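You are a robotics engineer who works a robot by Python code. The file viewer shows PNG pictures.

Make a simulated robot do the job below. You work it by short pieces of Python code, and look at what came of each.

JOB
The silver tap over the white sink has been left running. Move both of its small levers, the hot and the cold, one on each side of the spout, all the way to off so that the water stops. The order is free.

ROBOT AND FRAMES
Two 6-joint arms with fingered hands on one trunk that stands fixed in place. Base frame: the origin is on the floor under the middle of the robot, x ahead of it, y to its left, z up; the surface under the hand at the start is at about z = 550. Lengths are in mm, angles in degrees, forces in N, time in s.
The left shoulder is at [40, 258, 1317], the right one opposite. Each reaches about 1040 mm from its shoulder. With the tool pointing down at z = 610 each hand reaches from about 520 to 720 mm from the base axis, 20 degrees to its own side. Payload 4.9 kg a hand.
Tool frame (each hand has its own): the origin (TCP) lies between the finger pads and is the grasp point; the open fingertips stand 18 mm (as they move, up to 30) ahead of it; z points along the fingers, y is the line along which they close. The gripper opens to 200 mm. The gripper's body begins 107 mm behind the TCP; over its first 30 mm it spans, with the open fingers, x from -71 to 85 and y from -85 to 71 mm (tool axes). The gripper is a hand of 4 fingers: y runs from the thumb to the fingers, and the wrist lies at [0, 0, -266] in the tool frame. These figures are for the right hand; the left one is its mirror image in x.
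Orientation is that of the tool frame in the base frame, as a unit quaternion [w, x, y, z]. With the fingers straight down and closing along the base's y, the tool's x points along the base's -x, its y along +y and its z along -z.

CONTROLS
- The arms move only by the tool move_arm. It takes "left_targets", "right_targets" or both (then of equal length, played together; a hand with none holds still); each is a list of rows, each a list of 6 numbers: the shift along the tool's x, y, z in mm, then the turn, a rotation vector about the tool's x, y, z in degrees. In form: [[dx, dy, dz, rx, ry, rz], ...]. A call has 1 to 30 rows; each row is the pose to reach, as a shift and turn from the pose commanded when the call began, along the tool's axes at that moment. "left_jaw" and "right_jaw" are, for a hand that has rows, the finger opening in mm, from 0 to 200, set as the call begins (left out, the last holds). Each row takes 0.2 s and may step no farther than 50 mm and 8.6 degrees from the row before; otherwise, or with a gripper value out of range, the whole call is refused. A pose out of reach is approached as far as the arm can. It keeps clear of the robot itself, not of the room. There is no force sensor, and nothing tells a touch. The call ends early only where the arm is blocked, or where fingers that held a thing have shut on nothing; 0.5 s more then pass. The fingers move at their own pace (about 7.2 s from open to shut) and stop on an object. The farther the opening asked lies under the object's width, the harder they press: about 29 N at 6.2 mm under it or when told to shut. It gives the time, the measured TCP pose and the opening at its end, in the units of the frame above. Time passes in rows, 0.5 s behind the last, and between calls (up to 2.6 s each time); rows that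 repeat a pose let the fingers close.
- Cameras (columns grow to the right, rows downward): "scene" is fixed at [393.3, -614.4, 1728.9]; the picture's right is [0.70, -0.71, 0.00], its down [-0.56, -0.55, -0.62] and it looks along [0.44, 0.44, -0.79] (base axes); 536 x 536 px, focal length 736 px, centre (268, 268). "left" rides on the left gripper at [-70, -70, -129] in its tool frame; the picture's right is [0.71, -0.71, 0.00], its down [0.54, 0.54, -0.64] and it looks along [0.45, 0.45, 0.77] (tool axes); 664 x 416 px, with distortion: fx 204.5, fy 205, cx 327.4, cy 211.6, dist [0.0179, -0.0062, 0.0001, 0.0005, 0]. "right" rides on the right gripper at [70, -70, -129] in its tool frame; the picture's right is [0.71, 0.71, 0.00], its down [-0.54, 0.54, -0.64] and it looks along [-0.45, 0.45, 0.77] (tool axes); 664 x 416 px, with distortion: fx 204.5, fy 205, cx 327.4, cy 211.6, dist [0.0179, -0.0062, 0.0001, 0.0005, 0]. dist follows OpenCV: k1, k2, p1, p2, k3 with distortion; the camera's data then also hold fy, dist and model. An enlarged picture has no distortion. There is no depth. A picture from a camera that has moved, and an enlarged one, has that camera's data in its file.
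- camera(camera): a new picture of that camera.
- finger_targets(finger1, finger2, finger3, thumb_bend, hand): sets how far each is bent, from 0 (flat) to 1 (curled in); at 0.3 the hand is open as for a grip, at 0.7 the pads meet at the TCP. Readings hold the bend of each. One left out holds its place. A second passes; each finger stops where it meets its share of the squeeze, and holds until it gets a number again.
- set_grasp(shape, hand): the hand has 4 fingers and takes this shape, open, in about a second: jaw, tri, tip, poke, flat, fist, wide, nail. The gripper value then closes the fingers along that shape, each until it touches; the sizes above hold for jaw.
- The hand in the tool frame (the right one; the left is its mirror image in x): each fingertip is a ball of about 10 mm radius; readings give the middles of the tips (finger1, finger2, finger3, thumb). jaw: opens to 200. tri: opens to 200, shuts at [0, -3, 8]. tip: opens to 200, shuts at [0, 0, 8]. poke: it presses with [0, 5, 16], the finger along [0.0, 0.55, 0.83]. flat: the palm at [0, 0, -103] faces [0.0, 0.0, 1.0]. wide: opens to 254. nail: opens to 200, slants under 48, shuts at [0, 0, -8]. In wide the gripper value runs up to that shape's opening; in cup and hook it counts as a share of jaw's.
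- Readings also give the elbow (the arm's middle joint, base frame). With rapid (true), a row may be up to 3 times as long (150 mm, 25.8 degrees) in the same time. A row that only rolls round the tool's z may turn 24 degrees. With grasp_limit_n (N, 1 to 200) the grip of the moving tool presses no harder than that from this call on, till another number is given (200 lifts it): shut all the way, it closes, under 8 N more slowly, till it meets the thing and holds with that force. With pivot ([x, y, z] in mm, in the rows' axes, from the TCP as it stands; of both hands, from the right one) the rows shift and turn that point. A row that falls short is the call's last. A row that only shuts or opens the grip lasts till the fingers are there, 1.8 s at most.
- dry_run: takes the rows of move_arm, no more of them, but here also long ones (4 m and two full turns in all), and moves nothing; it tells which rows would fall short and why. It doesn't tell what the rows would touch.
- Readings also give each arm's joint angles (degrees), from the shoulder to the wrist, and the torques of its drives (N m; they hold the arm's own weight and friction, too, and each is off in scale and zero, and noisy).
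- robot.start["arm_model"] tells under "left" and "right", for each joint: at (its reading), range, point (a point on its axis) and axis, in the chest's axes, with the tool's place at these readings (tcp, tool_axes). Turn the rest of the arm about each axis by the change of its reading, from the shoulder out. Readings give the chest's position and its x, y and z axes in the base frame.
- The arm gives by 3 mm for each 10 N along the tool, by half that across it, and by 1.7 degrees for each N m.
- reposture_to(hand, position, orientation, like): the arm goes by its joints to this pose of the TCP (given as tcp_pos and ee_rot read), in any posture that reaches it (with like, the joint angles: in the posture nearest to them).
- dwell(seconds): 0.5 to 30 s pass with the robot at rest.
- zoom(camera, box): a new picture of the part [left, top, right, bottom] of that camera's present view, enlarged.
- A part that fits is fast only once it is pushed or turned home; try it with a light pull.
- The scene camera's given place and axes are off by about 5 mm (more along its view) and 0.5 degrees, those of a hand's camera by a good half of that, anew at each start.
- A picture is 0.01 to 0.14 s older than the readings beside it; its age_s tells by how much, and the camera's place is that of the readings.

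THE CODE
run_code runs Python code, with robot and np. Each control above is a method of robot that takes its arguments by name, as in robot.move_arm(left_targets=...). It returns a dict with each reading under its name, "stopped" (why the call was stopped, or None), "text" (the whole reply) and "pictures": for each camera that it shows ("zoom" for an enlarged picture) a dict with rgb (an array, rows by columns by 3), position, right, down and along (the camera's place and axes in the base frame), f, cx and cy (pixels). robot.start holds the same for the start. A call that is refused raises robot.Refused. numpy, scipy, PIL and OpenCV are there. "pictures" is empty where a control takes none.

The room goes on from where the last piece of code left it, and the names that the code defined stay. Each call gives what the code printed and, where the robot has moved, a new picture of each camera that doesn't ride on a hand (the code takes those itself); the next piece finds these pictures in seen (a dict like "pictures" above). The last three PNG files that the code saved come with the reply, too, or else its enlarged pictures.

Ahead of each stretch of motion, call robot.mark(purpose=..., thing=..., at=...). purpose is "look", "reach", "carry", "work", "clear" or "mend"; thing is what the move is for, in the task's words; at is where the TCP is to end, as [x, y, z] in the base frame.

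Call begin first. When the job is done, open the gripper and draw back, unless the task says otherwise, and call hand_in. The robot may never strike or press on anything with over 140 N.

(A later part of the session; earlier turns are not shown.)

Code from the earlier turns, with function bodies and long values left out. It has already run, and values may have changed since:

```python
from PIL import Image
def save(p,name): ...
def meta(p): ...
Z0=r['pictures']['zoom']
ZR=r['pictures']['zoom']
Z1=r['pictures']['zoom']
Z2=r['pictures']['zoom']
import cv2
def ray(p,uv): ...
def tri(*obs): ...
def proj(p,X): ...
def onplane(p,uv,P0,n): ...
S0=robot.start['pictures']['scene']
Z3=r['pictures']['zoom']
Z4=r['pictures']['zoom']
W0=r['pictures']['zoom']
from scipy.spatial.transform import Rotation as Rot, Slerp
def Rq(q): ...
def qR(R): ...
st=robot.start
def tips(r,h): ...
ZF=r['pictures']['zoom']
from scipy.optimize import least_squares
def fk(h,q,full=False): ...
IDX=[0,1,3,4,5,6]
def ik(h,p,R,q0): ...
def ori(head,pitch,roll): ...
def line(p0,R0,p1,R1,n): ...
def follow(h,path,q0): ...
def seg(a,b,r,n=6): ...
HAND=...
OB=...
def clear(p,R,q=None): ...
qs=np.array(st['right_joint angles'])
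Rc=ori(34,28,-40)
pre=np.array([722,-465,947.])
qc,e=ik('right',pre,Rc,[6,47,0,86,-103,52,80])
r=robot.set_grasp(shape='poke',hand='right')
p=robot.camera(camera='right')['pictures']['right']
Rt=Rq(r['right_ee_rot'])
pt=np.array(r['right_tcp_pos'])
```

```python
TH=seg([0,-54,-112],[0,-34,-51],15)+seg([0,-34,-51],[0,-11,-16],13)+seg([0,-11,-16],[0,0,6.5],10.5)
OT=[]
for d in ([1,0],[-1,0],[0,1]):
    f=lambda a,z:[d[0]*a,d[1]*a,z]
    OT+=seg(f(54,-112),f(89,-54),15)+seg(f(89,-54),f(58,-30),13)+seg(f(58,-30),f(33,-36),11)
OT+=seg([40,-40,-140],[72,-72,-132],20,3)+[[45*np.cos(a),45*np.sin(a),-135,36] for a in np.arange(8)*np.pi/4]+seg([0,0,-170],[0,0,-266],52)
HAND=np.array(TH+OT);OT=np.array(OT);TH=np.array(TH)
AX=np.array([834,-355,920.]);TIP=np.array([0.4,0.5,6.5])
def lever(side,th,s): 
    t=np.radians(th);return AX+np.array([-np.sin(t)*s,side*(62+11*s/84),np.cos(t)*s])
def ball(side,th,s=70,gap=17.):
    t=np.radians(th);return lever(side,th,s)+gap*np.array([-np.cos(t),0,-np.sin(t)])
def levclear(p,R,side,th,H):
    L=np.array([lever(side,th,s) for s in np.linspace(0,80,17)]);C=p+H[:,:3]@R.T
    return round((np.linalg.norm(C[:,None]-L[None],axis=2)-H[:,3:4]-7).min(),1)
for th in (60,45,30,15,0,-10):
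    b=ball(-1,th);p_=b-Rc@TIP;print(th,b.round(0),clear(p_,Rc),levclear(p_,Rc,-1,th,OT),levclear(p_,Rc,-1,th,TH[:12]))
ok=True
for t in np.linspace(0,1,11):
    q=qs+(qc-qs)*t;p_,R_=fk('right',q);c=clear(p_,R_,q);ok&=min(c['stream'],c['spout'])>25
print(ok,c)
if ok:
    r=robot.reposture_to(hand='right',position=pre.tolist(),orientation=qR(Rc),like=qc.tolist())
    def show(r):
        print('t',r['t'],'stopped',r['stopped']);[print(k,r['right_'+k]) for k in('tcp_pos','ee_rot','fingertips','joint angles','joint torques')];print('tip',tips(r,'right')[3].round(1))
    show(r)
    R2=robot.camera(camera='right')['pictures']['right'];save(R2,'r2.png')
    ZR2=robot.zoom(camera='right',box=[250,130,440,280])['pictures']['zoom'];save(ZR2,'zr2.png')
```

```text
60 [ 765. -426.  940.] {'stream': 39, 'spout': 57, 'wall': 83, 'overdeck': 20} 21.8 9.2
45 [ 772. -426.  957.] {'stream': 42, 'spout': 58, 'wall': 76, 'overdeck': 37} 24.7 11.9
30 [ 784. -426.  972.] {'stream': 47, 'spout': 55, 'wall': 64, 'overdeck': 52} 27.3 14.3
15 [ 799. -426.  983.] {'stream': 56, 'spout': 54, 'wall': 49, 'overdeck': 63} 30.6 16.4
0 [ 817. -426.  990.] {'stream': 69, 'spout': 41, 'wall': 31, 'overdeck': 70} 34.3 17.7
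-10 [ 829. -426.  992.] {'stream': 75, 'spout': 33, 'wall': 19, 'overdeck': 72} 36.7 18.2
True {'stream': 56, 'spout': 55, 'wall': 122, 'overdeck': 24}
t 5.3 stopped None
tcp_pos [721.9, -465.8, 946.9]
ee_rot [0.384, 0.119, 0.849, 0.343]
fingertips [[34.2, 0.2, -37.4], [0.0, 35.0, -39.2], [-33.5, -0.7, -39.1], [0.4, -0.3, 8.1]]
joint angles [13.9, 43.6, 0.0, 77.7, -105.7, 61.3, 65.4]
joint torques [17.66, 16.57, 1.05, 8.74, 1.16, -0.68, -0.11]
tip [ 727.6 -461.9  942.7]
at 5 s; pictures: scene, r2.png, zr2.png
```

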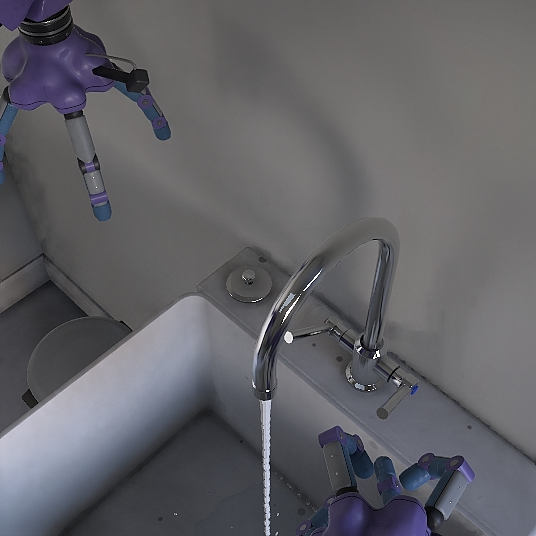

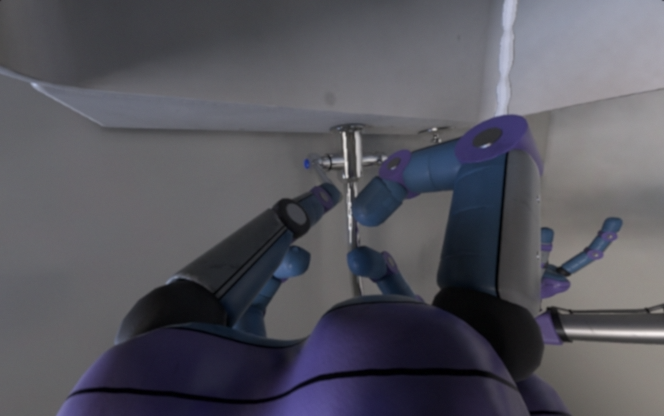

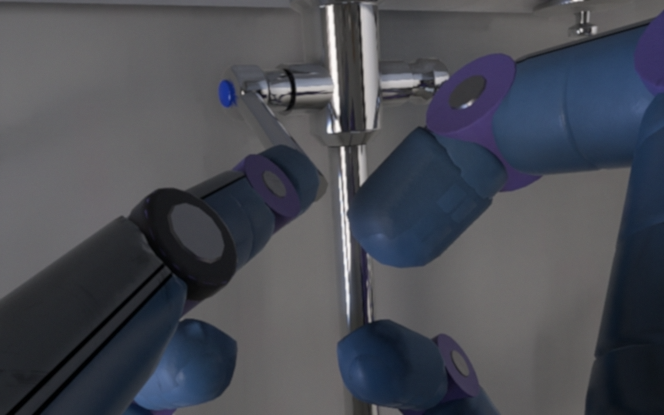

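```python
ZS2=robot.zoom(camera='scene',box=[330,370,460,500])['pictures']['zoom']
im=ZS2['rgb'].copy()
for t in tips(r,'right'):
    uv=proj(ZS2,t);rad=10*ZS2['f']/((t-ZS2['position'])@np.array(ZS2['along']));print(t.round(1),uv.round(1),rad)
    cv2.circle(im,tuple(int(round(x)) for x in uv),int(rad),(255,255,0),1)
Image.fromarray(im).resize((1072,1072)).save('c0.png')
ZR3=robot.zoom(camera='right',box=[285,140,395,210])['pictures']['zoom']
im=ZR3['rgb'].copy()
t=tips(r,'right')[3];uv=proj(ZR3,t);rad=10*ZR3['f']/((t-ZR3['position'])@np.array(ZR3['along']));cv2.circle(im,tuple(int(round(x)) for x in uv),int(rad),(255,255,0),1)
for s in range(0,85,12): cv2.circle(im,tuple(int(round(x)) for x in proj(ZR3,lever(-1,60,s))),1,(255,0,0),1)
Image.fromarray(im).resize((im.shape[1]*2,im.shape[0]*2)).save('c1.png')
print(tri((ZR,(138,171)),(ZR2,(226,93))),tri((Z2,(444,329)),(ZR2,(226,93))))
print(tri((ZR,(174,160)),(ZR2,(312,188))),tri((Z2,(252,467)),(ZR2,(312,188))))
print(tri((ZR,(260,246)),(ZR2,(348,144))))
```

```text
[ 671.3 -468.1  945.1] [ 92.6 518.3] 37.856869376020384
[ 691.  -459.3  988.9] [132.  377.6] 38.92319734656104
[ 715.9 -501.1  983.9] [318.4 429.3] 39.09061001933082
[ 727.6 -461.9  942.7] [209.  363.3] 36.521965410269814
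(array([ 849.87400449, -416.99837169,  910.62206051]), [1.8, 1.8]) (array([ 839.10120631, -426.77043686,  911.59204713]), [2.3, 2.3])
(array([ 775.31446193, -419.61161822,  952.73327856]), [1.1, 1.1]) (array([ 766.86390539, -428.57715635,  951.44603637]), [1.7, 1.7])
(array([ 845.22602717, -345.74549715,  943.22797993]), [1.3, 1.3])
at 5 s; pictures: c0.png, c1.png
```

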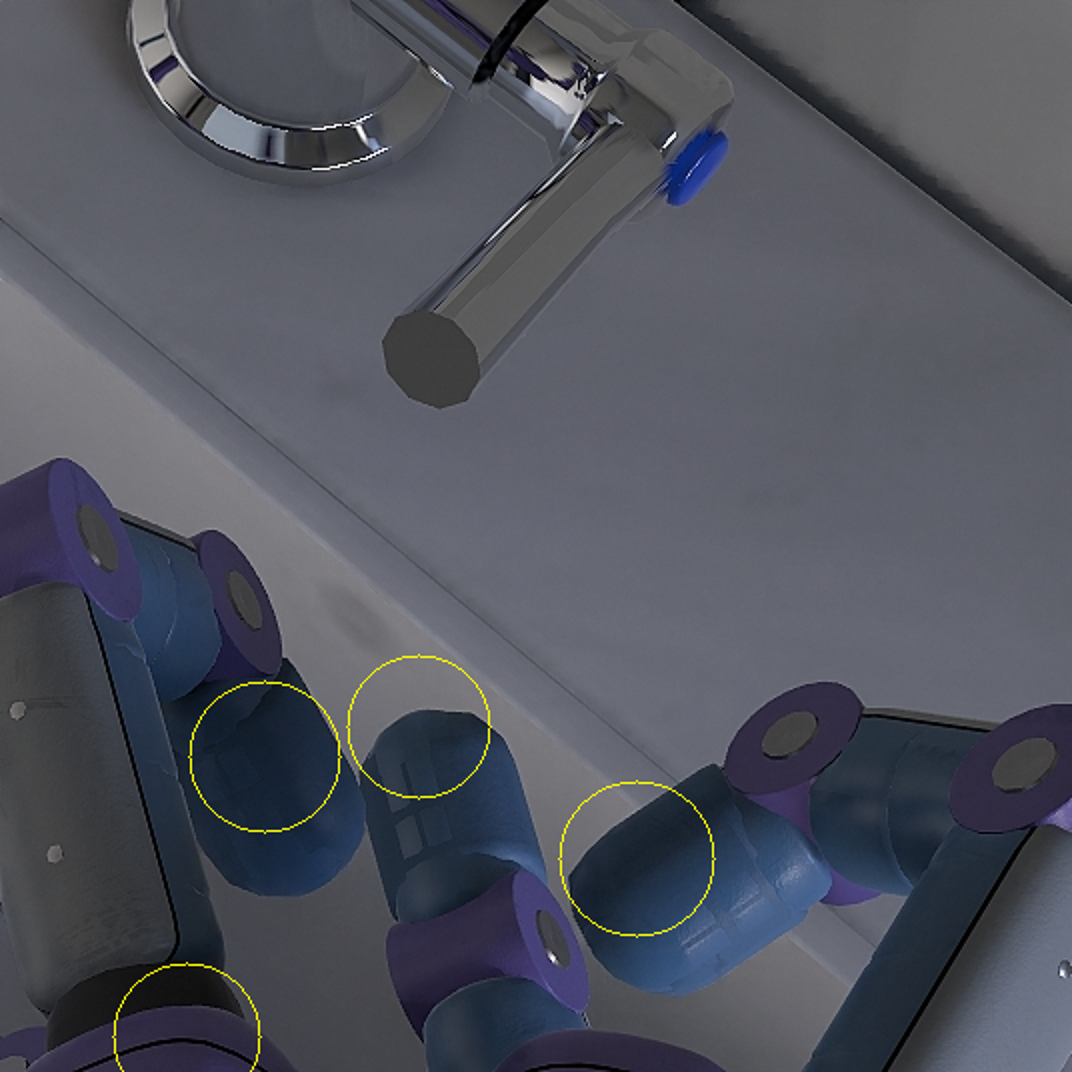

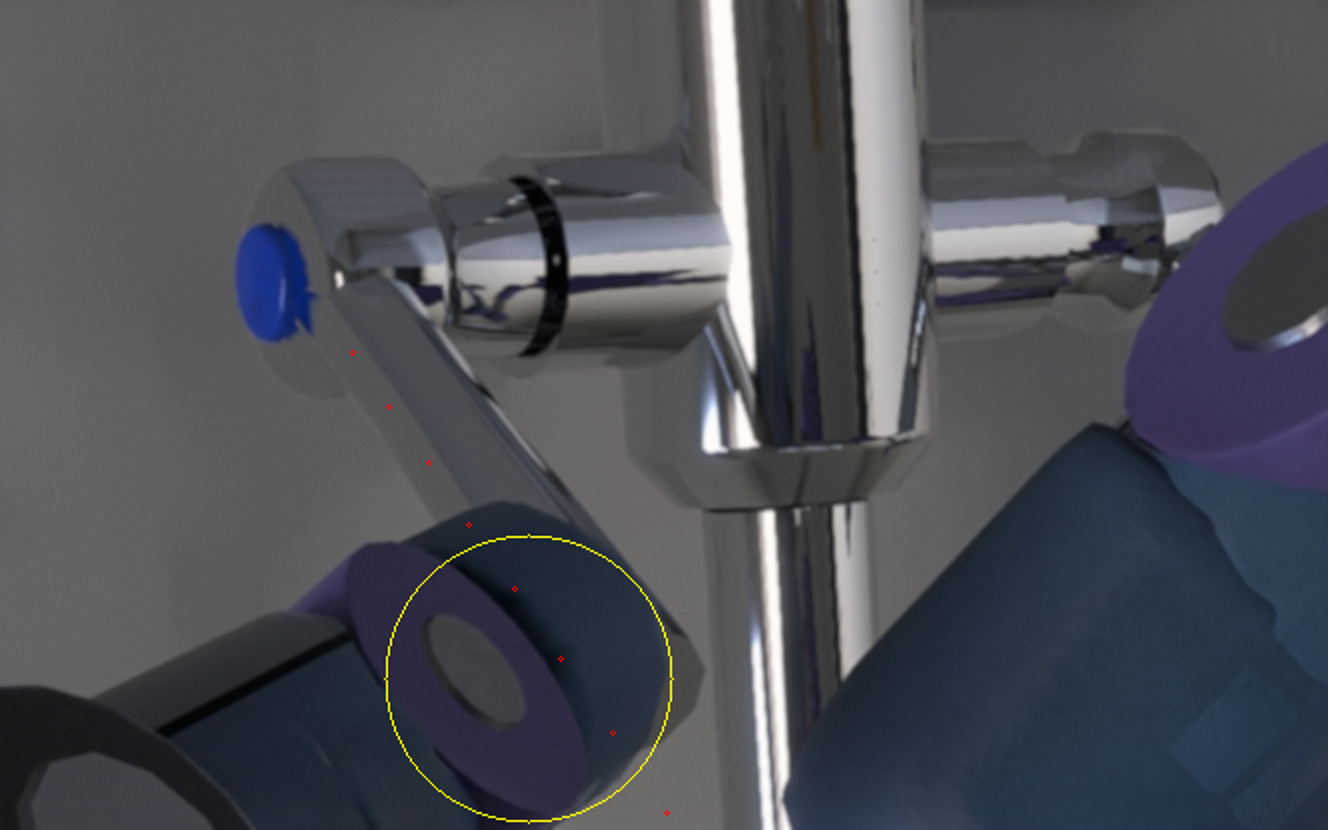

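```python
def adj(p,x):
    B=np.c_[p['right'],p['down'],p['along']];B2=B@Rot.from_rotvec(np.radians(x[3:6])).as_matrix()
    q=dict(p);q['position']=np.array(p['position'])+B@x[:3];q['right'],q['down'],q['along']=B2.T;return q
tl=tips(st,'left');tr0=tips(st,'right');tr2=tips(r,'right')
known=[('s',Z4,(239,494),tl[3],1.5),('s',Z4,(380,309),tl[0],1.5),('s',ZS2,(220,394),tr2[3],1.),('s',ZS2,(141,409),tr2[1],2),('s',ZS2,(327,456),tr2[2],2),
       ('h',ZF,(548,122),tr0[1],1),('h',ZF,(109,122),tr0[2],1),('h',ZR3,(260,327),tr2[3],1.5)]
pts={'blue':[('s',Z2,(444,329)),('h',ZR,(138,171)),('h',ZR3,(135,141))],
 'ctip':[('s',Z2,(252,467)),('h',ZR,(174,160)),('h',ZR3,(321,342))],
 's1':[('s',Z1,(384,410)),('h',ZR,(324,136))],'s2':[('s',Z1,(232,326)),('h',ZR,(389,143))],'s3':[('s',S0,(469.5,427.5)),('h',ZR,(10,104))],
 's4':[('s',ZS2,(174,308)),('h',ZR,(188,12)),('h',R2,(330,98.5))],
 'collar':[('s',Z0,(322,197)),('h',ZR,(260,246)),('h',ZR3,(392,252))],
 'knob':[('s',Z3,(70,206)),('h',ZR2,(583,33))]}
names=list(pts);X0=np.array([tri(*[(o[1],o[2]) for o in pts[n]])[0] for n in names])
def res(x):
    c={'s':x[:6],'h':x[6:12]};out=list(x[:6]/[3,3,6,.35,.35,.35])+list(x[6:12]/[2,2,3,.25,.25,.25])
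    def e(k,p,uv,X,s):
        o,d=ray(adj(p,c[k]),uv);v=X-o;return (v-d*(v@d))/s
    for k,p,uv,X,s in known: out+=list(e(k,p,uv,X,s))
    for i,n in enumerate(names):
        for k,p,uv in pts[n]: out+=list(e(k,p,uv,x[12+3*i:15+3*i],1.))
    return np.array(out)
sol=least_squares(res,np.r_[np.zeros(12),X0.ravel()]);CS,CHD=sol.x[:6],sol.x[6:12]
print(CS.round(2),CHD.round(2),sol.cost)
XX={n:sol.x[12+3*i:15+3*i] for i,n in enumerate(names)}
for n in names: print(n,XX[n].round(1))
zb=XX['blue'][2]
print('red',onplane(adj(Z1,CS),(310,192),[0,0,zb],[0,0,1]).round(1),'htip',onplane(adj(Z1,CS),(81,282),[0,0,XX['ctip'][2]],[0,0,1]).round(1))
print('rings',onplane(adj(Z2,CS),(320,232),[0,0,zb],[0,0,1]).round(1),onplane(adj(Z1,CS),(418,280),[0,0,zb],[0,0,1]).round(1))
print('wall',onplane(adj(Z0,CS),(535,361),[0,0,XX['s1'][2]],[0,0,1]).round(1))
print('outlet',tri((adj(S0,CS),(264,394)),(adj(ZR,CHD),(472,277))))
d=XX['ctip']-XX['blue'];print(np.hypot(d[0],d[2]),np.degrees(np.arctan2(-d[0],d[2])), 'dia',72/Z2['f']*((XX['ctip']-Z2['position'])@np.array(Z2['along'])))
```

```text
[-1.   -1.72  2.86  0.39 -0.02  0.04] [ 0.26 -0.17 -0.91  0.14 -0.28  0.37] 8.54962839363202
blue [ 847.3 -420.4  910.1]
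ctip [ 773.6 -422.4  951.8]
s1 [ 840.5 -306.8  861.3]
s2 [ 833.  -266.4  860.8]
s3 [ 881.5 -492.3  859.8]
s4 [ 781.5 -416.8  847. ]
collar [ 845.2 -348.9  942.7]
knob [ 843.4 -126.2  883.7]
red [ 846.6 -274.1  910.1] htip [ 772.6 -272.4  951.8]
rings [ 847.1 -387.6  910.1] [ 845.9 -306.9  910.1]
wall [ 892.4 -437.   861.3]
outlet (array([ 651.35924826, -350.10931894, 1062.75008414]), [0.4, 0.4])
84.67903777800335 60.491815198823524 dia 14.143457652266072
at 5 s; pictures: none, as the robot has not moved
```

```python
AX=np.array([846.5,-347.5,910.]);TIP=np.array([0.4,0,8.])
for k in OB: OB[k][:,:3]+=np.array([10,7,-8])
def lever(side,th,s): 
    t=np.radians(th);return AX+np.array([-np.sin(t)*s,side*(63+12*s/85),np.cos(t)*s])
cmd=[pre.copy(),Rc.copy()]
def rows(path):
    p0,R0=cmd
    return [np.r_[R0.T@(np.array(p)-p0),np.degrees(Rot.from_matrix(R0.T@R).as_rotvec())].tolist() for p,R in path]
def go(path):
    r=robot.move_arm(right_targets=rows(path));cmd[0],cmd[1]=np.array(path[-1][0]),path[-1][1];show(r);print('cmd',cmd[0].round(1),'cmd tip',(cmd[0]+cmd[1]@TIP).round(1));return r
def pose(side,th,R,s=68,gap=17.5,past=3.):
    return (ball(side,th,s,gap)+np.array([0,-side*past,0])-R@TIP,R)
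def bez(P,n):
    from math import comb
    P=np.array(P,float);m=len(P)-1
    return [sum(comb(m,i)*t**i*(1-t)**(m-i)*P[i] for i in range(m+1)) for t in np.arange(1,n+1)/n]
a=pose(-1,65,Rc)[0]
app=[(p_,Rc) for p_ in bez([pre,a+[-12,-14,-5],a],4)]
arc=[pose(-1,th,Rc) for th in (58,51,44,37,30,23)]
for p_,R_ in app: print(p_.round(0),levclear(p_,R_,-1,60.5,HAND),clear(p_,R_))
d=robot.dry_run(right_targets=rows(app+arc));print(d['text'][:400])
```

```text
[ 739. -451.  936.] 27.4 {'stream': 53, 'spout': 54, 'wall': 104, 'overdeck': 13}
[ 753. -439.  929.] 15.4 {'stream': 53, 'spout': 57, 'wall': 90, 'overdeck': 6}
[ 764. -429.  926.] 9.6 {'stream': 44, 'spout': 61, 'wall': 79, 'overdeck': 3}
[ 772. -421.  927.] 5.1 {'stream': 38, 'spout': 61, 'wall': 72, 'overdeck': 4}
every row is in reach
right fingertips at the last pose, as now bent (base frame): [[747.0, -424.0, 968.0], [767.0, -415.0, 1012.0], [793.0, -456.0, 1007.0], [804.0, -417.0, 966.0]]
at 5 s; pictures: scene
```

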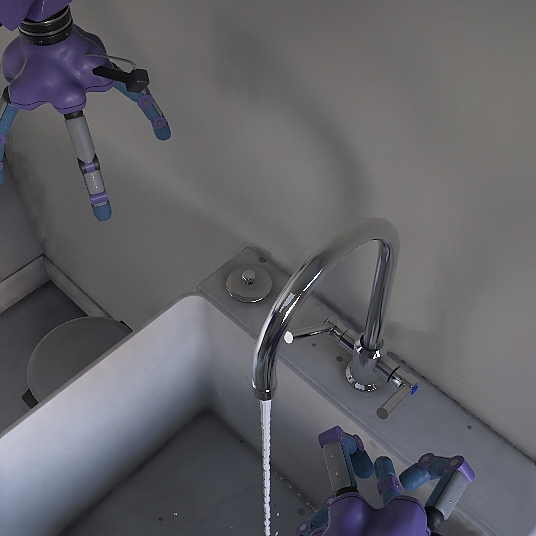

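```python
robot.mark(purpose='work',thing='cold lever',at=arc[-1][0].round(1).tolist())
r=go(app+arc)
def look(side,box,tag=''):
    global ZS,ZH,W
    ZS=robot.zoom(camera='scene',box=box)['pictures']['zoom']
    ZH=robot.zoom(camera='right',box=[240,90,430,230])['pictures']['zoom']
    W=robot.zoom(camera='scene',box=[220,380,310,470])['pictures']['zoom']
    for p,c,n in((ZS,CS,'a.png'),(ZH,CHD,'b.png')):
        im=cv2.resize(p['rgb'],None,fx=2,fy=2,interpolation=cv2.INTER_CUBIC)
        for th in range(-10,70,10):
            uv=tuple(int(round(2*x)) for x in proj(adj(p,c),lever(side,th,84.7)));cv2.circle(im,uv,2,(255,255,0),-1);cv2.putText(im,str(th),(uv[0]+4,uv[1]),0,.4,(255,255,0))
        Image.fromarray(im).save(n)
    Image.fromarray(np.hstack([W0['rgb'],W['rgb']])).save('w.png')
look(-1,[350,330,460,440])
```

```text
t 7.8 stopped None
tcp_pos [797.2, -420.7, 969.4]
ee_rot [0.384, 0.118, 0.849, 0.342]
fingertips [[34.2, 0.2, -37.4], [0.0, 35.0, -39.2], [-33.5, -0.7, -39.1], [-0.2, 1.0, 8.5]]
joint angles [28.0, 32.4, 0.0, 69.1, -122.4, 68.0, 65.8]
joint torques [24.27, 11.82, 0.99, 11.39, 1.43, -1.17, -0.12]
tip [ 803.5 -415.9  966.2]
cmd [ 798.2 -421.2  969.7] cmd tip [ 803.8 -417.1  965.8]
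at 8 s; pictures: scene, a.png, b.png, w.png
```

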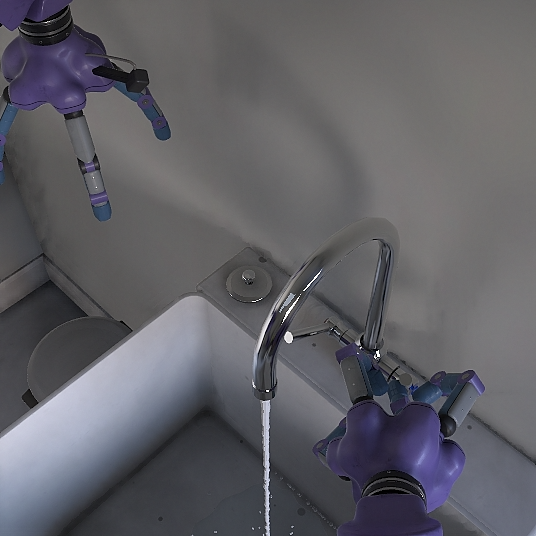

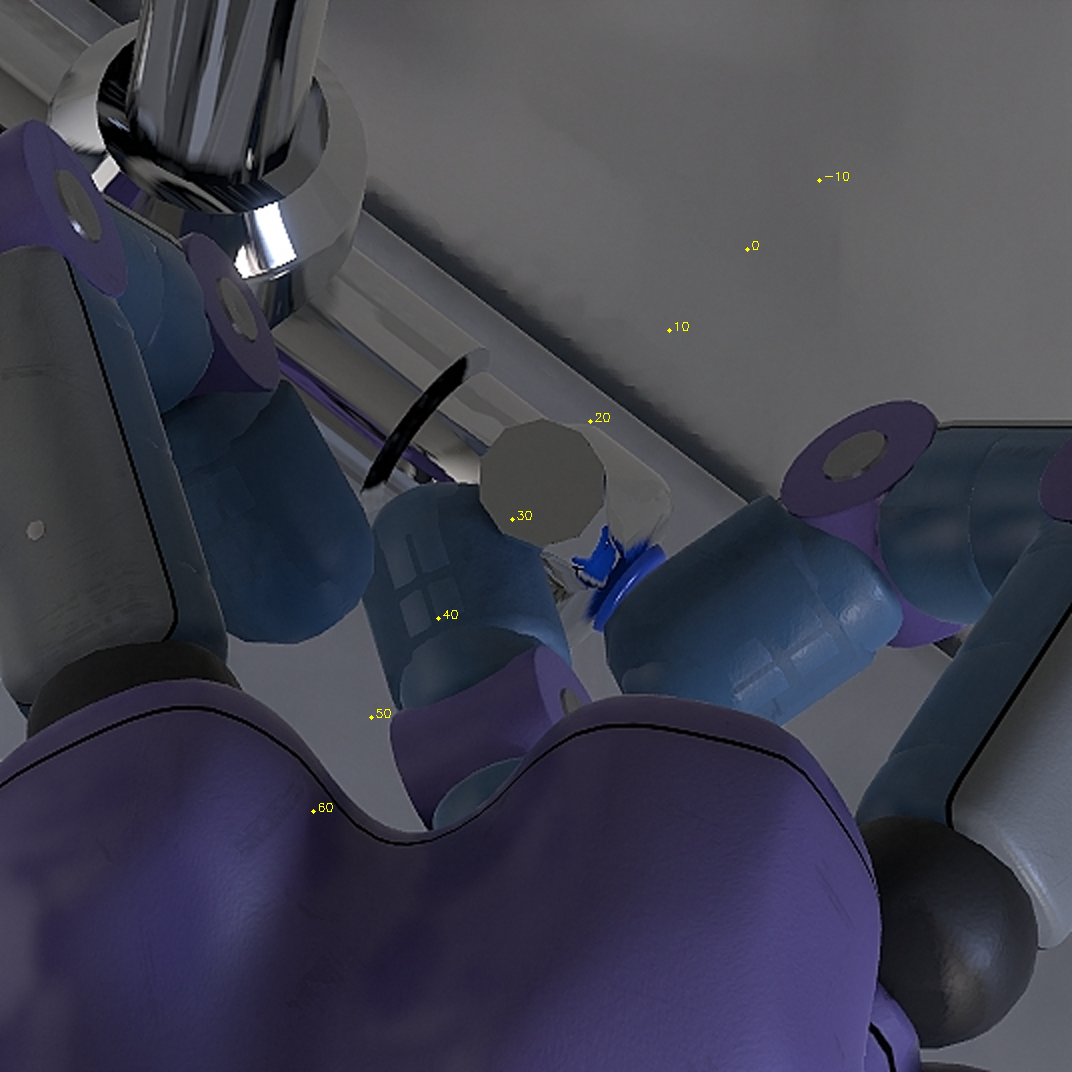

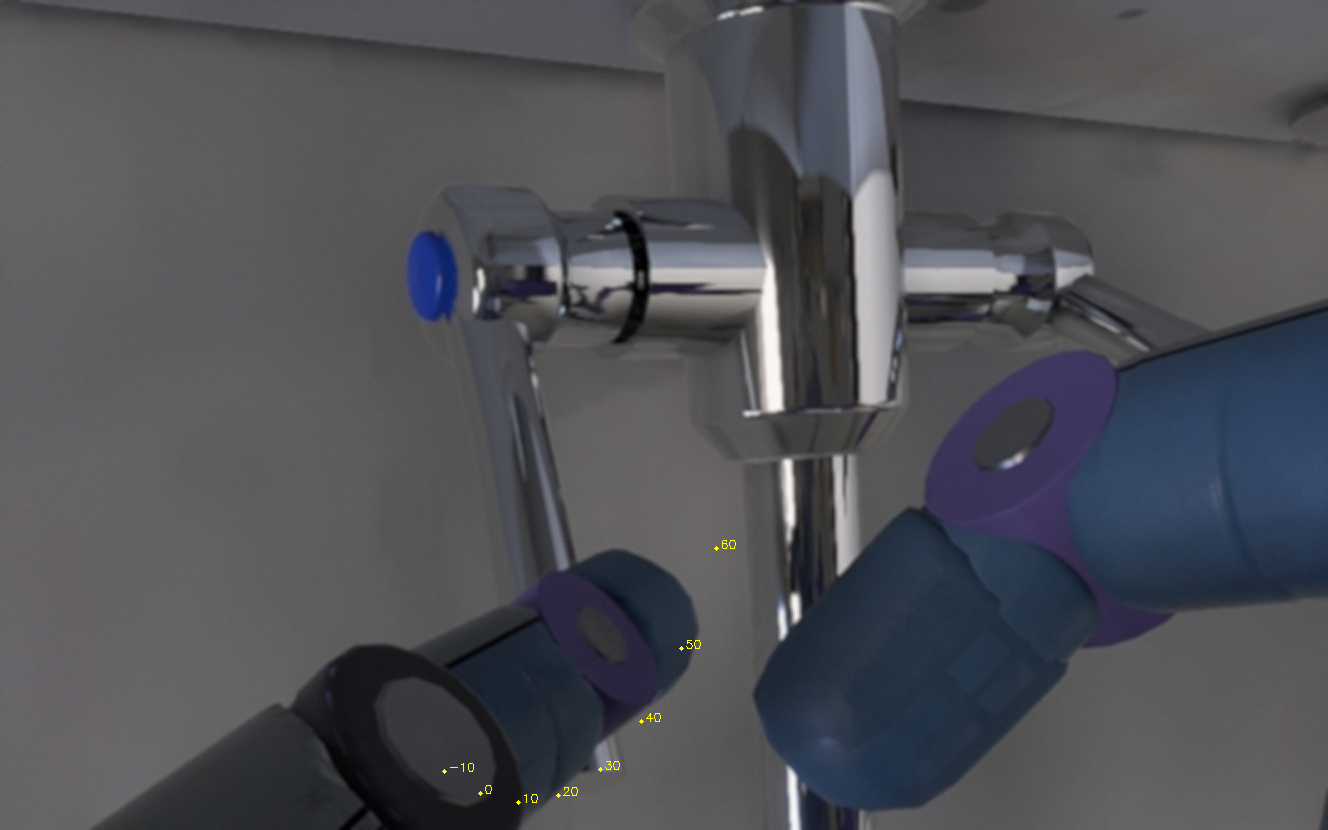

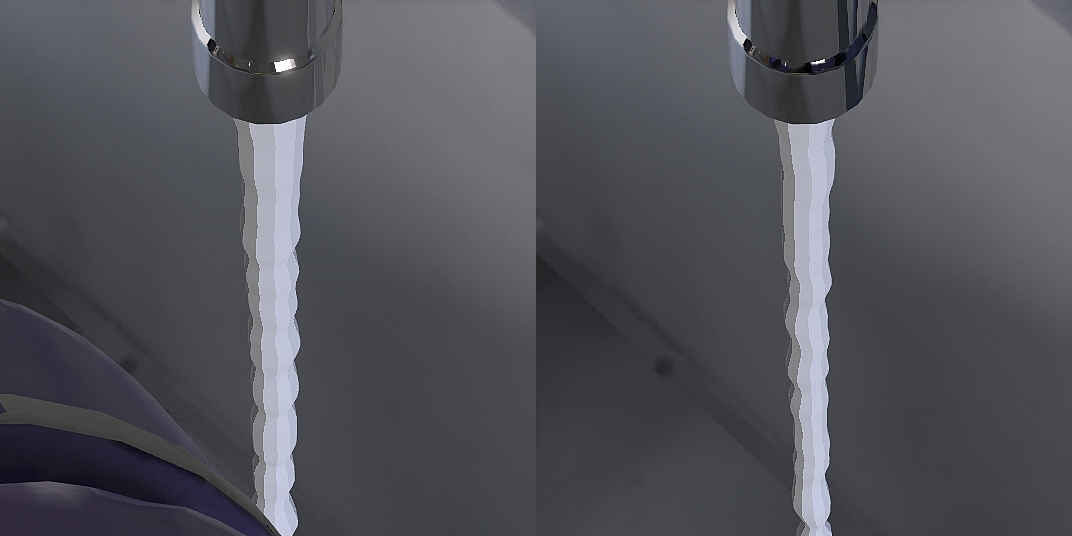

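```python
arc=[pose(-1,th,Rc) for th in (16,9,3,-2,-5,-6.5)]
robot.mark(purpose='work',thing='cold lever',at=arc[-1][0].round(1).tolist())
r=go(arc)
look(-1,[350,330,460,440])
```

```text
t 9.6 stopped None
tcp_pos [827.0, -421.2, 982.9]
ee_rot [0.378, 0.119, 0.851, 0.345]
fingertips [[34.2, 0.2, -37.4], [0.0, 35.0, -39.2], [-33.5, -0.7, -39.1], [0.8, 3.4, 6.2]]
joint angles [35.0, 29.9, 0.0, 61.7, -125.8, 70.7, 62.7]
joint torques [31.51, 11.59, 0.94, 12.0, 1.09, -3.19, -0.21]
tip [ 830.7 -415.3  981.8]
cmd [ 831.2 -421.2  983.5] cmd tip [ 836.8 -417.1  979.5]
at 10 s; pictures: scene, a.png, b.png, w.png
```

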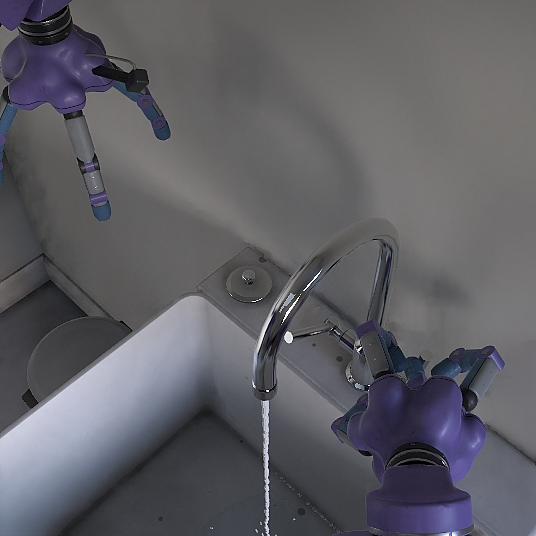

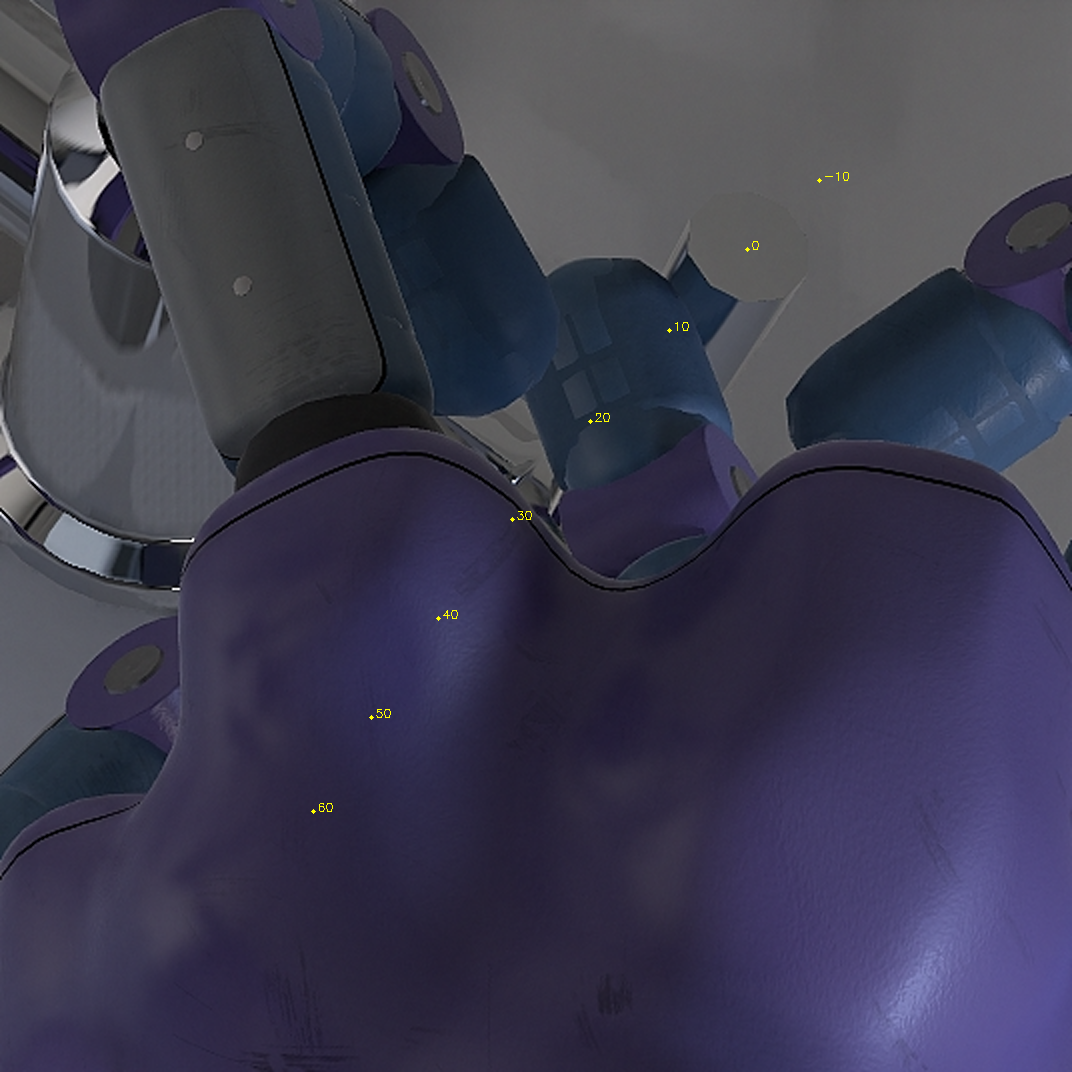

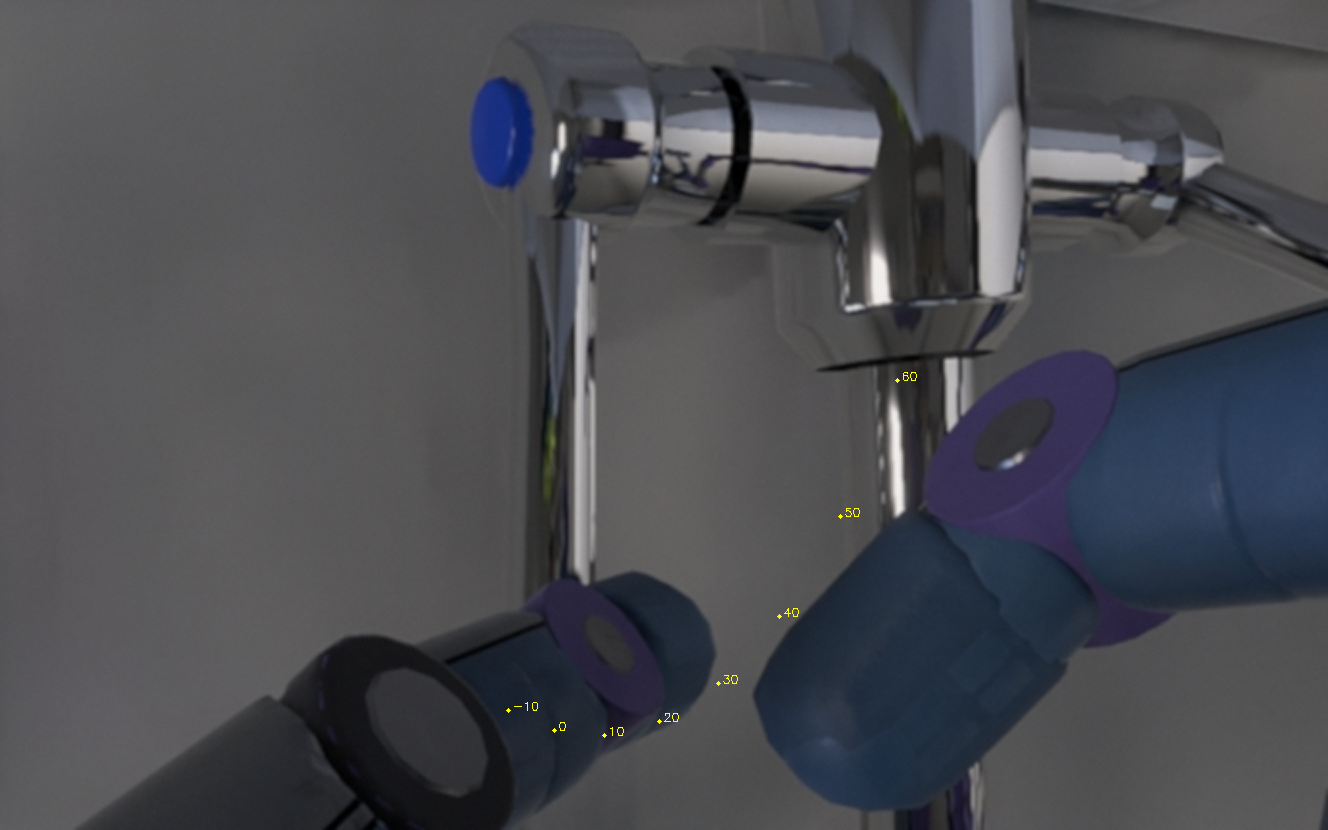

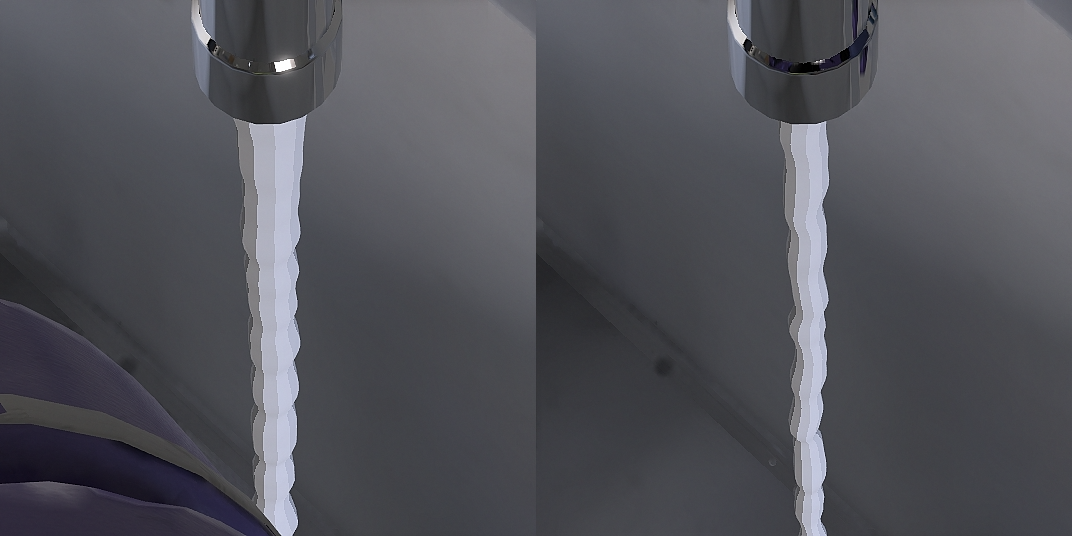

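```python
Rh=ori(-29,28,35)
for th in (65,45,20,0,-6):
    p_,_=pose(1,th,Rh);q,e=ik('right',p_,Rh,[20,-13,0,89,-30,-61,84]);print(th,p_.round(0),q.round(0),round(e,2),clear(p_,Rh,q),levclear(p_,Rh,1,min(60,max(th,0)),OT))
def cdist(q):
    p,R,pts=fk('right',q,True);C=p+HAND[:,:3]@R.T;rr=HAND[:,3];A=np.array(seg(pts[3],pts[5],70,6));C=np.r_[C,A[:,:3]];rr=np.r_[rr,A[:,3]]
    v=OBS;return (np.linalg.norm(C[:,None]-v[None,:,:3],axis=2)-rr[:,None]-v[None,:,3]).min(),p,R,pts
OBS=np.r_[OB['stream'][25:],OB['spout']]
pA=cmd[0]+np.array([-22,-6,-1]);qA,_=ik('right',pA,Rc,r['right_joint angles'])
preh=np.array([735,-258,932.]);qB,e=ik('right',preh,Rh,[10,-17,0,100,-30,-61,84]);print(qA.round(0),qB.round(0),e)
def jp(x,n=24):
    C=np.zeros((3,7));C[:,IDX]=x.reshape(3,6);return np.array([qA]+bez([qA,*C,qB],n))
def cost(x):
    Q=jp(x);D=[cdist(q) for q in Q];Pp=np.array([d[1] for d in D]);RR=Rot.from_matrix([d[2] for d in D])
    return np.r_[np.diff(Pp,axis=0).ravel()/25,np.diff(Q,axis=0).ravel()/8,np.degrees((RR[1:]*RR[:-1].inv()).as_rotvec()).ravel()/4,[max(0,36-d[0])/2 for d in D],np.maximum(0,-19-Q[:,1]),np.maximum(0,Q[:,1]-62),np.maximum(0,930-Pp[:,2])/3]
x0=np.array([[-15,60,110,-90,40,85],[-25,30,130,-60,0,85],[-15,-20,125,-35,-50,80]],float).ravel()
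so=least_squares(cost,x0,max_nfev=40,diff_step=1e-3)
for q in jp(so.x):
    d,p_,R_,pts_=cdist(q);print(q.round(0),p_.round(0),R_[:,2].round(2),round(d),'elbow',pts_[3].round(0),'wrist',pts_[5].round(0))
```

```text
65 [ 771. -275.  926.] [ 16. -13.   0.  89. -31. -60.  88.] 0.0 {'stream': 27, 'spout': 58, 'wall': 79, 'overdeck': 16} 19.1
45 [ 780. -275.  949.] [ 18. -14.   0.  89. -29. -63.  87.] 0.0 {'stream': 31, 'spout': 48, 'wall': 70, 'overdeck': 38} 22.8
20 [ 800. -275.  971.] [ 22. -13.   0.  87. -27. -65.  87.] 0.0 {'stream': 45, 'spout': 46, 'wall': 50, 'overdeck': 48} 28.5
0 [ 823. -275.  982.] [ 26. -12.   0.  83. -27. -65.  88.] 0.0 {'stream': 59, 'spout': 37, 'wall': 27, 'overdeck': 59} 33.9
-6 [ 830. -275.  983.] [ 28. -12.   0.  81. -27. -65.  89.] 0.0 {'stream': 63, 'spout': 32, 'wall': 20, 'overdeck': 63} 30.7
[  31.   32.    0.   66. -123.   70.   64.] [ 11. -18.   0.  96. -33. -60.  85.] 3.05365486323523e-13
[  31.   32.    0.   66. -123.   70.   64.] [ 809. -427.  983.] [ 0.73  0.49 -0.47] 54 elbow [ 231. -457. 1064.] wrist [ 615. -558. 1107.]
[  25.   37.    0.   83. -135.   58.   81.] [ 807. -463. 1049.] [ 0.86  0.25 -0.44] 59 elbow [ 196. -481. 1060.] wrist [ 577. -530. 1166.]
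[  18.   42.    0.   96. -141.   48.   94.] [ 782. -459. 1102.] [ 0.93  0.16 -0.33] 37 elbow [ 156. -507. 1063.] wrist [ 534. -502. 1189.]
[  10.   47.    0.  105. -141.   40.  104.] [ 746. -427. 1121.] [ 0.95  0.19 -0.26] -11 elbow [ 116. -531. 1073.] wrist [ 494. -478. 1189.]
[   2.   52.    0.  112. -136.   34.  112.] [ 705. -383. 1109.] [ 0.93  0.28 -0.25] -12 elbow [  80. -552. 1090.] wrist [ 459. -457. 1175.]
[  -6.   56.    0.  117. -129.   29.  117.] [ 661. -340. 1077.] [ 0.88  0.38 -0.28] -18 elbow [  50. -568. 1108.] wrist [ 427. -441. 1152.]
[ -14.   60.    0.  120. -118.   25.  119.] [ 614. -303. 1038.] [ 0.82  0.48 -0.32] 4 elbow [  27. -579. 1126.] wrist [ 397. -430. 1124.]
[ -21.   62.    0.  123. -106.   21.  120.] [ 569. -274. 1003.] [ 0.76  0.55 -0.35] 38 elbow [   7. -585. 1139.] wrist [ 368. -421. 1096.]
[-27.  62.   0. 124. -94.  18. 118.] [ 529. -252.  975.] [ 0.71  0.61 -0.35] 79 elbow [ -11. -587. 1147.] wrist [ 340. -413. 1068.]
[-33.  61.   0. 125. -81.  15. 114.] [ 497. -237.  956.] [ 0.7   0.63 -0.33] 111 elbow [ -30. -584. 1148.] wrist [ 312. -406. 1044.]
[-37.  59.   0. 126. -68.  12. 108.] [ 475. -229.  944.] [ 0.72  0.63 -0.3 ] 138 elbow [ -51. -576. 1143.] wrist [ 285. -397. 1023.]
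[-41.  55.   0. 127. -56.   8. 101.] [ 463. -227.  939.] [ 0.76  0.6  -0.26] 159 elbow [ -75. -561. 1131.] wrist [ 261. -386. 1007.]
[-42.  49.   0. 128. -45.   5.  93.] [ 460. -231.  940.] [ 0.82  0.53 -0.22] 174 elbow [-101. -539. 1114.] wrist [ 242. -372.  997.]
[-43.  42.   0. 130. -36.   1.  84.] [ 464. -238.  945.] [ 0.88  0.44 -0.18] 180 elbow [-125. -507. 1093.] wrist [ 230. -354.  993.]
[-43.  34.   0. 131. -29.  -4.  75.] [ 473. -248.  955.] [ 0.94  0.32 -0.15] 176 elbow [-144. -467. 1067.] wrist [ 225. -334.  994.]
[-41.  25.   0. 132. -23.  -9.  66.] [ 487. -260.  970.] [ 0.97  0.2  -0.12] 166 elbow [-155. -417. 1040.] wrist [ 228. -312. 1001.]
[-38.  16.   0. 134. -19. -14.  58.] [ 504. -273.  989.] [ 0.99  0.07 -0.09] 144 elbow [-153. -360. 1013.] wrist [ 240. -291. 1014.]
[-34.   6.   0. 134. -18. -20.  51.] [ 523. -286. 1010.] [ 0.99 -0.06 -0.08] 121 elbow [-137. -299.  990.] wrist [ 259. -270. 1032.]
[-28.  -3.   0. 135. -17. -26.  46.] [ 544. -298. 1030.] [ 0.98 -0.17 -0.08] 93 elbow [-108. -239.  974.] wrist [ 283. -251. 1053.]
[-23. -11.   0. 134. -19. -32.  43.] [ 566. -304. 1046.] [ 0.96 -0.27 -0.11] 68 elbow [ -70. -185.  966.] wrist [ 311. -234. 1075.]
[-16. -18.   0. 131. -21. -39.  43.] [ 591. -303. 1054.] [ 0.93 -0.33 -0.16] 46 elbow [ -26. -141.  967.] wrist [ 344. -215. 1096.]
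[ -9. -23.   0. 127. -24. -45.  46.] [ 623. -291. 1052.] [ 0.9  -0.36 -0.23] 37 elbow [  18. -112.  973.] wrist [ 383. -195. 1113.]
[ -2. -25.   0. 120. -28. -51.  54.] [ 660. -270. 1039.] [ 0.88 -0.37 -0.3 ] 33 elbow [ 60. -99. 978.] wrist [ 427. -171. 1119.]
[  5. -24.   0. 110. -31. -56.  67.] [ 700. -251. 1003.] [ 0.84 -0.38 -0.38] 36 elbow [ 100. -107.  979.] wrist [ 477. -149. 1105.]
[ 11. -18.   0.  96. -33. -60.  85.] [ 735. -258.  932.] [ 0.77 -0.43 -0.47] 42 elbow [ 139. -142.  975.] wrist [ 530. -144. 1057.]
at 10 s; pictures: none, as the robot has not moved
```

```python
from scipy.interpolate import CubicSpline
from scipy.sparse import lil_matrix
Rh=ori(-31,28,32);qB,e=ik('right',preh,Rh,qB);print(qB.round(0))
wp=np.array([pA,[740,-450,978],[670,-445,972],[615,-405,966],[596,-350,960],[612,-295,950],[670,-260,940],preh])
s=np.r_[0,np.cumsum(np.linalg.norm(np.diff(wp,axis=0),axis=1))];cs=CubicSpline(s/s[-1],wp)
N=20;Q=[qA]
for t in np.arange(1,N)/N:
    w=np.array([np.interp(t,[0,.3,.5,.7,1],v) for v in([qA[4],-85,-55,-38,qB[4]],[qA[5],40,-5,-45,qB[5]],[qA[6],75,80,80,qB[6]])])
    f=lambda x:fk('right',np.r_[x[:2],0,x[2],w])[0]-cs(t)
    x=least_squares(f,Q[-1][[0,1,3]]).x;Q.append(np.r_[x[:2],0,x[2],w])
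Q=np.array(Q+[qB])
def unp(x):
    M=np.zeros((N-1,7));M[:,IDX]=x.reshape(-1,6);return np.r_[[qA],M,[qB]]
from functools import lru_cache
@lru_cache(20000)
def cd(q): return cdist(np.array(q))
def cost(x):
    Q=unp(x);D=[cd(tuple(q)) for q in Q];Pp=np.array([d[1] for d in D]);RR=Rot.from_matrix([d[2] for d in D]);w=np.degrees((RR[1:]*RR[:-1].inv()).as_rotvec())
    return np.r_[np.diff(Pp,axis=0).ravel()/20,np.diff(Pp,2,axis=0).ravel()/12,np.diff(Q,axis=0).ravel()/8,np.diff(Q,2,axis=0).ravel()/3,w.ravel()/4,[max(0,38-d[0])/2 for d in D],np.maximum(0,-19.5-Q[:,1]),np.maximum(0,930-Pp[:,2])/3]
so=least_squares(cost,Q[1:-1][:,IDX].ravel(),max_nfev=40)
QS=unp(so.x)
for q in QS:
    d,p_,R_,pts_=cdist(q);print(q.round(0),p_.round(0),R_[:,2].round(2),round(d),'elbow',pts_[3].round(0),'wrist',pts_[5].round(0))
```

```text
[ 11. -19.   0.  95. -36. -61.  85.]
[  31.   32.    0.   66. -123.   70.   64.] [ 809. -427.  983.] [ 0.73  0.49 -0.47] 54 elbow [ 231. -457. 1064.] wrist [ 615. -558. 1107.]
[  24.   35.    0.   72. -114.   62.   68.] [ 787. -434.  972.] [ 0.78  0.48 -0.41] 51 elbow [ 194. -471. 1051.] wrist [ 581. -561. 1083.]
[  17.   38.    0.   77. -106.   53.   72.] [ 764. -439.  963.] [ 0.81  0.45 -0.36] 42 elbow [ 156. -485. 1044.] wrist [ 548. -560. 1060.]
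[ 10.  40.   0.  82. -98.  44.  75.] [ 740. -443.  955.] [ 0.85  0.42 -0.32] 38 elbow [ 120. -498. 1042.] wrist [ 515. -556. 1040.]
[  3.  42.   0.  86. -90.  35.  77.] [ 717. -445.  947.] [ 0.88  0.39 -0.28] 38 elbow [  87. -509. 1044.] wrist [ 484. -548. 1021.]
[ -3.  44.   0.  91. -83.  26.  80.] [ 695. -443.  941.] [ 0.91  0.34 -0.24] 39 elbow [  57. -516. 1047.] wrist [ 454. -534. 1004.]
[ -9.  44.   0.  95. -76.  17.  81.] [ 674. -438.  935.] [ 0.93  0.29 -0.2 ] 38 elbow [  31. -518. 1049.] wrist [ 425. -516.  989.]
[-14.  44.   0.  99. -70.   9.  82.] [ 654. -429.  931.] [ 0.96  0.23 -0.16] 38 elbow [   8. -514. 1047.] wrist [ 400. -491.  975.]
[-18.  41.   0. 104. -65.   1.  82.] [ 637. -416.  930.] [ 0.98  0.17 -0.13] 41 elbow [ -13. -501. 1038.] wrist [ 377. -460.  964.]
[-20.  36.   0. 107. -62.  -6.  82.] [ 620. -401.  930.] [ 0.99  0.09 -0.09] 41 elbow [ -33. -477. 1023.] wrist [ 357. -425.  955.]
[-22.  30.   0. 111. -58. -11.  80.] [ 605. -386.  930.] [ 1.    0.01 -0.07] 38 elbow [ -51. -443. 1005.] wrist [ 340. -389.  949.]
[-23.  22.   0. 113. -56. -15.  78.] [ 595. -369.  930.] [ 1.   -0.07 -0.06] 38 elbow [ -64. -398.  986.] wrist [ 330. -351.  946.]
[-23.  14.   0. 114. -55. -17.  75.] [ 591. -350.  930.] [ 0.99 -0.14 -0.06] 38 elbow [ -69. -344.  969.] wrist [ 329. -313.  946.]
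[-21.   5.   0. 115. -53. -19.  72.] [ 593. -332.  930.] [ 0.97 -0.21 -0.07] 38 elbow [ -64. -287.  959.] wrist [ 334. -276.  949.]
[-19.  -4.   0. 114. -52. -21.  70.] [ 602. -315.  930.] [ 0.96 -0.28 -0.1 ] 38 elbow [ -51. -232.  954.] wrist [ 348. -241.  957.]
[-16. -11.   0. 113. -51. -25.  69.] [ 619. -299.  930.] [ 0.93 -0.33 -0.14] 38 elbow [ -27. -189.  955.] wrist [ 371. -211.  968.]
[-11. -15.   0. 110. -49. -30.  70.] [ 641. -286.  930.] [ 0.91 -0.38 -0.2 ] 43 elbow [   3. -159.  957.] wrist [ 401. -187.  983.]
[ -6. -18.   0. 107. -47. -37.  72.] [ 665. -275.  930.] [ 0.87 -0.41 -0.26] 38 elbow [  36. -141.  961.] wrist [ 433. -167. 1000.]
[ -0. -20.   0. 103. -44. -45.  75.] [ 690. -265.  930.] [ 0.84 -0.43 -0.33] 37 elbow [  71. -132.  965.] wrist [ 466. -152. 1018.]
[  5. -19.   0.  99. -40. -53.  80.] [ 713. -261.  931.] [ 0.8  -0.44 -0.4 ] 40 elbow [ 107. -133.  970.] wrist [ 500. -143. 1037.]
[ 11. -19.   0.  95. -36. -61.  85.] [ 735. -258.  932.] [ 0.76 -0.45 -0.47] 42 elbow [ 143. -137.  977.] wrist [ 534. -137. 1057.]
at 10 s; pictures: none, as the robot has not moved
```

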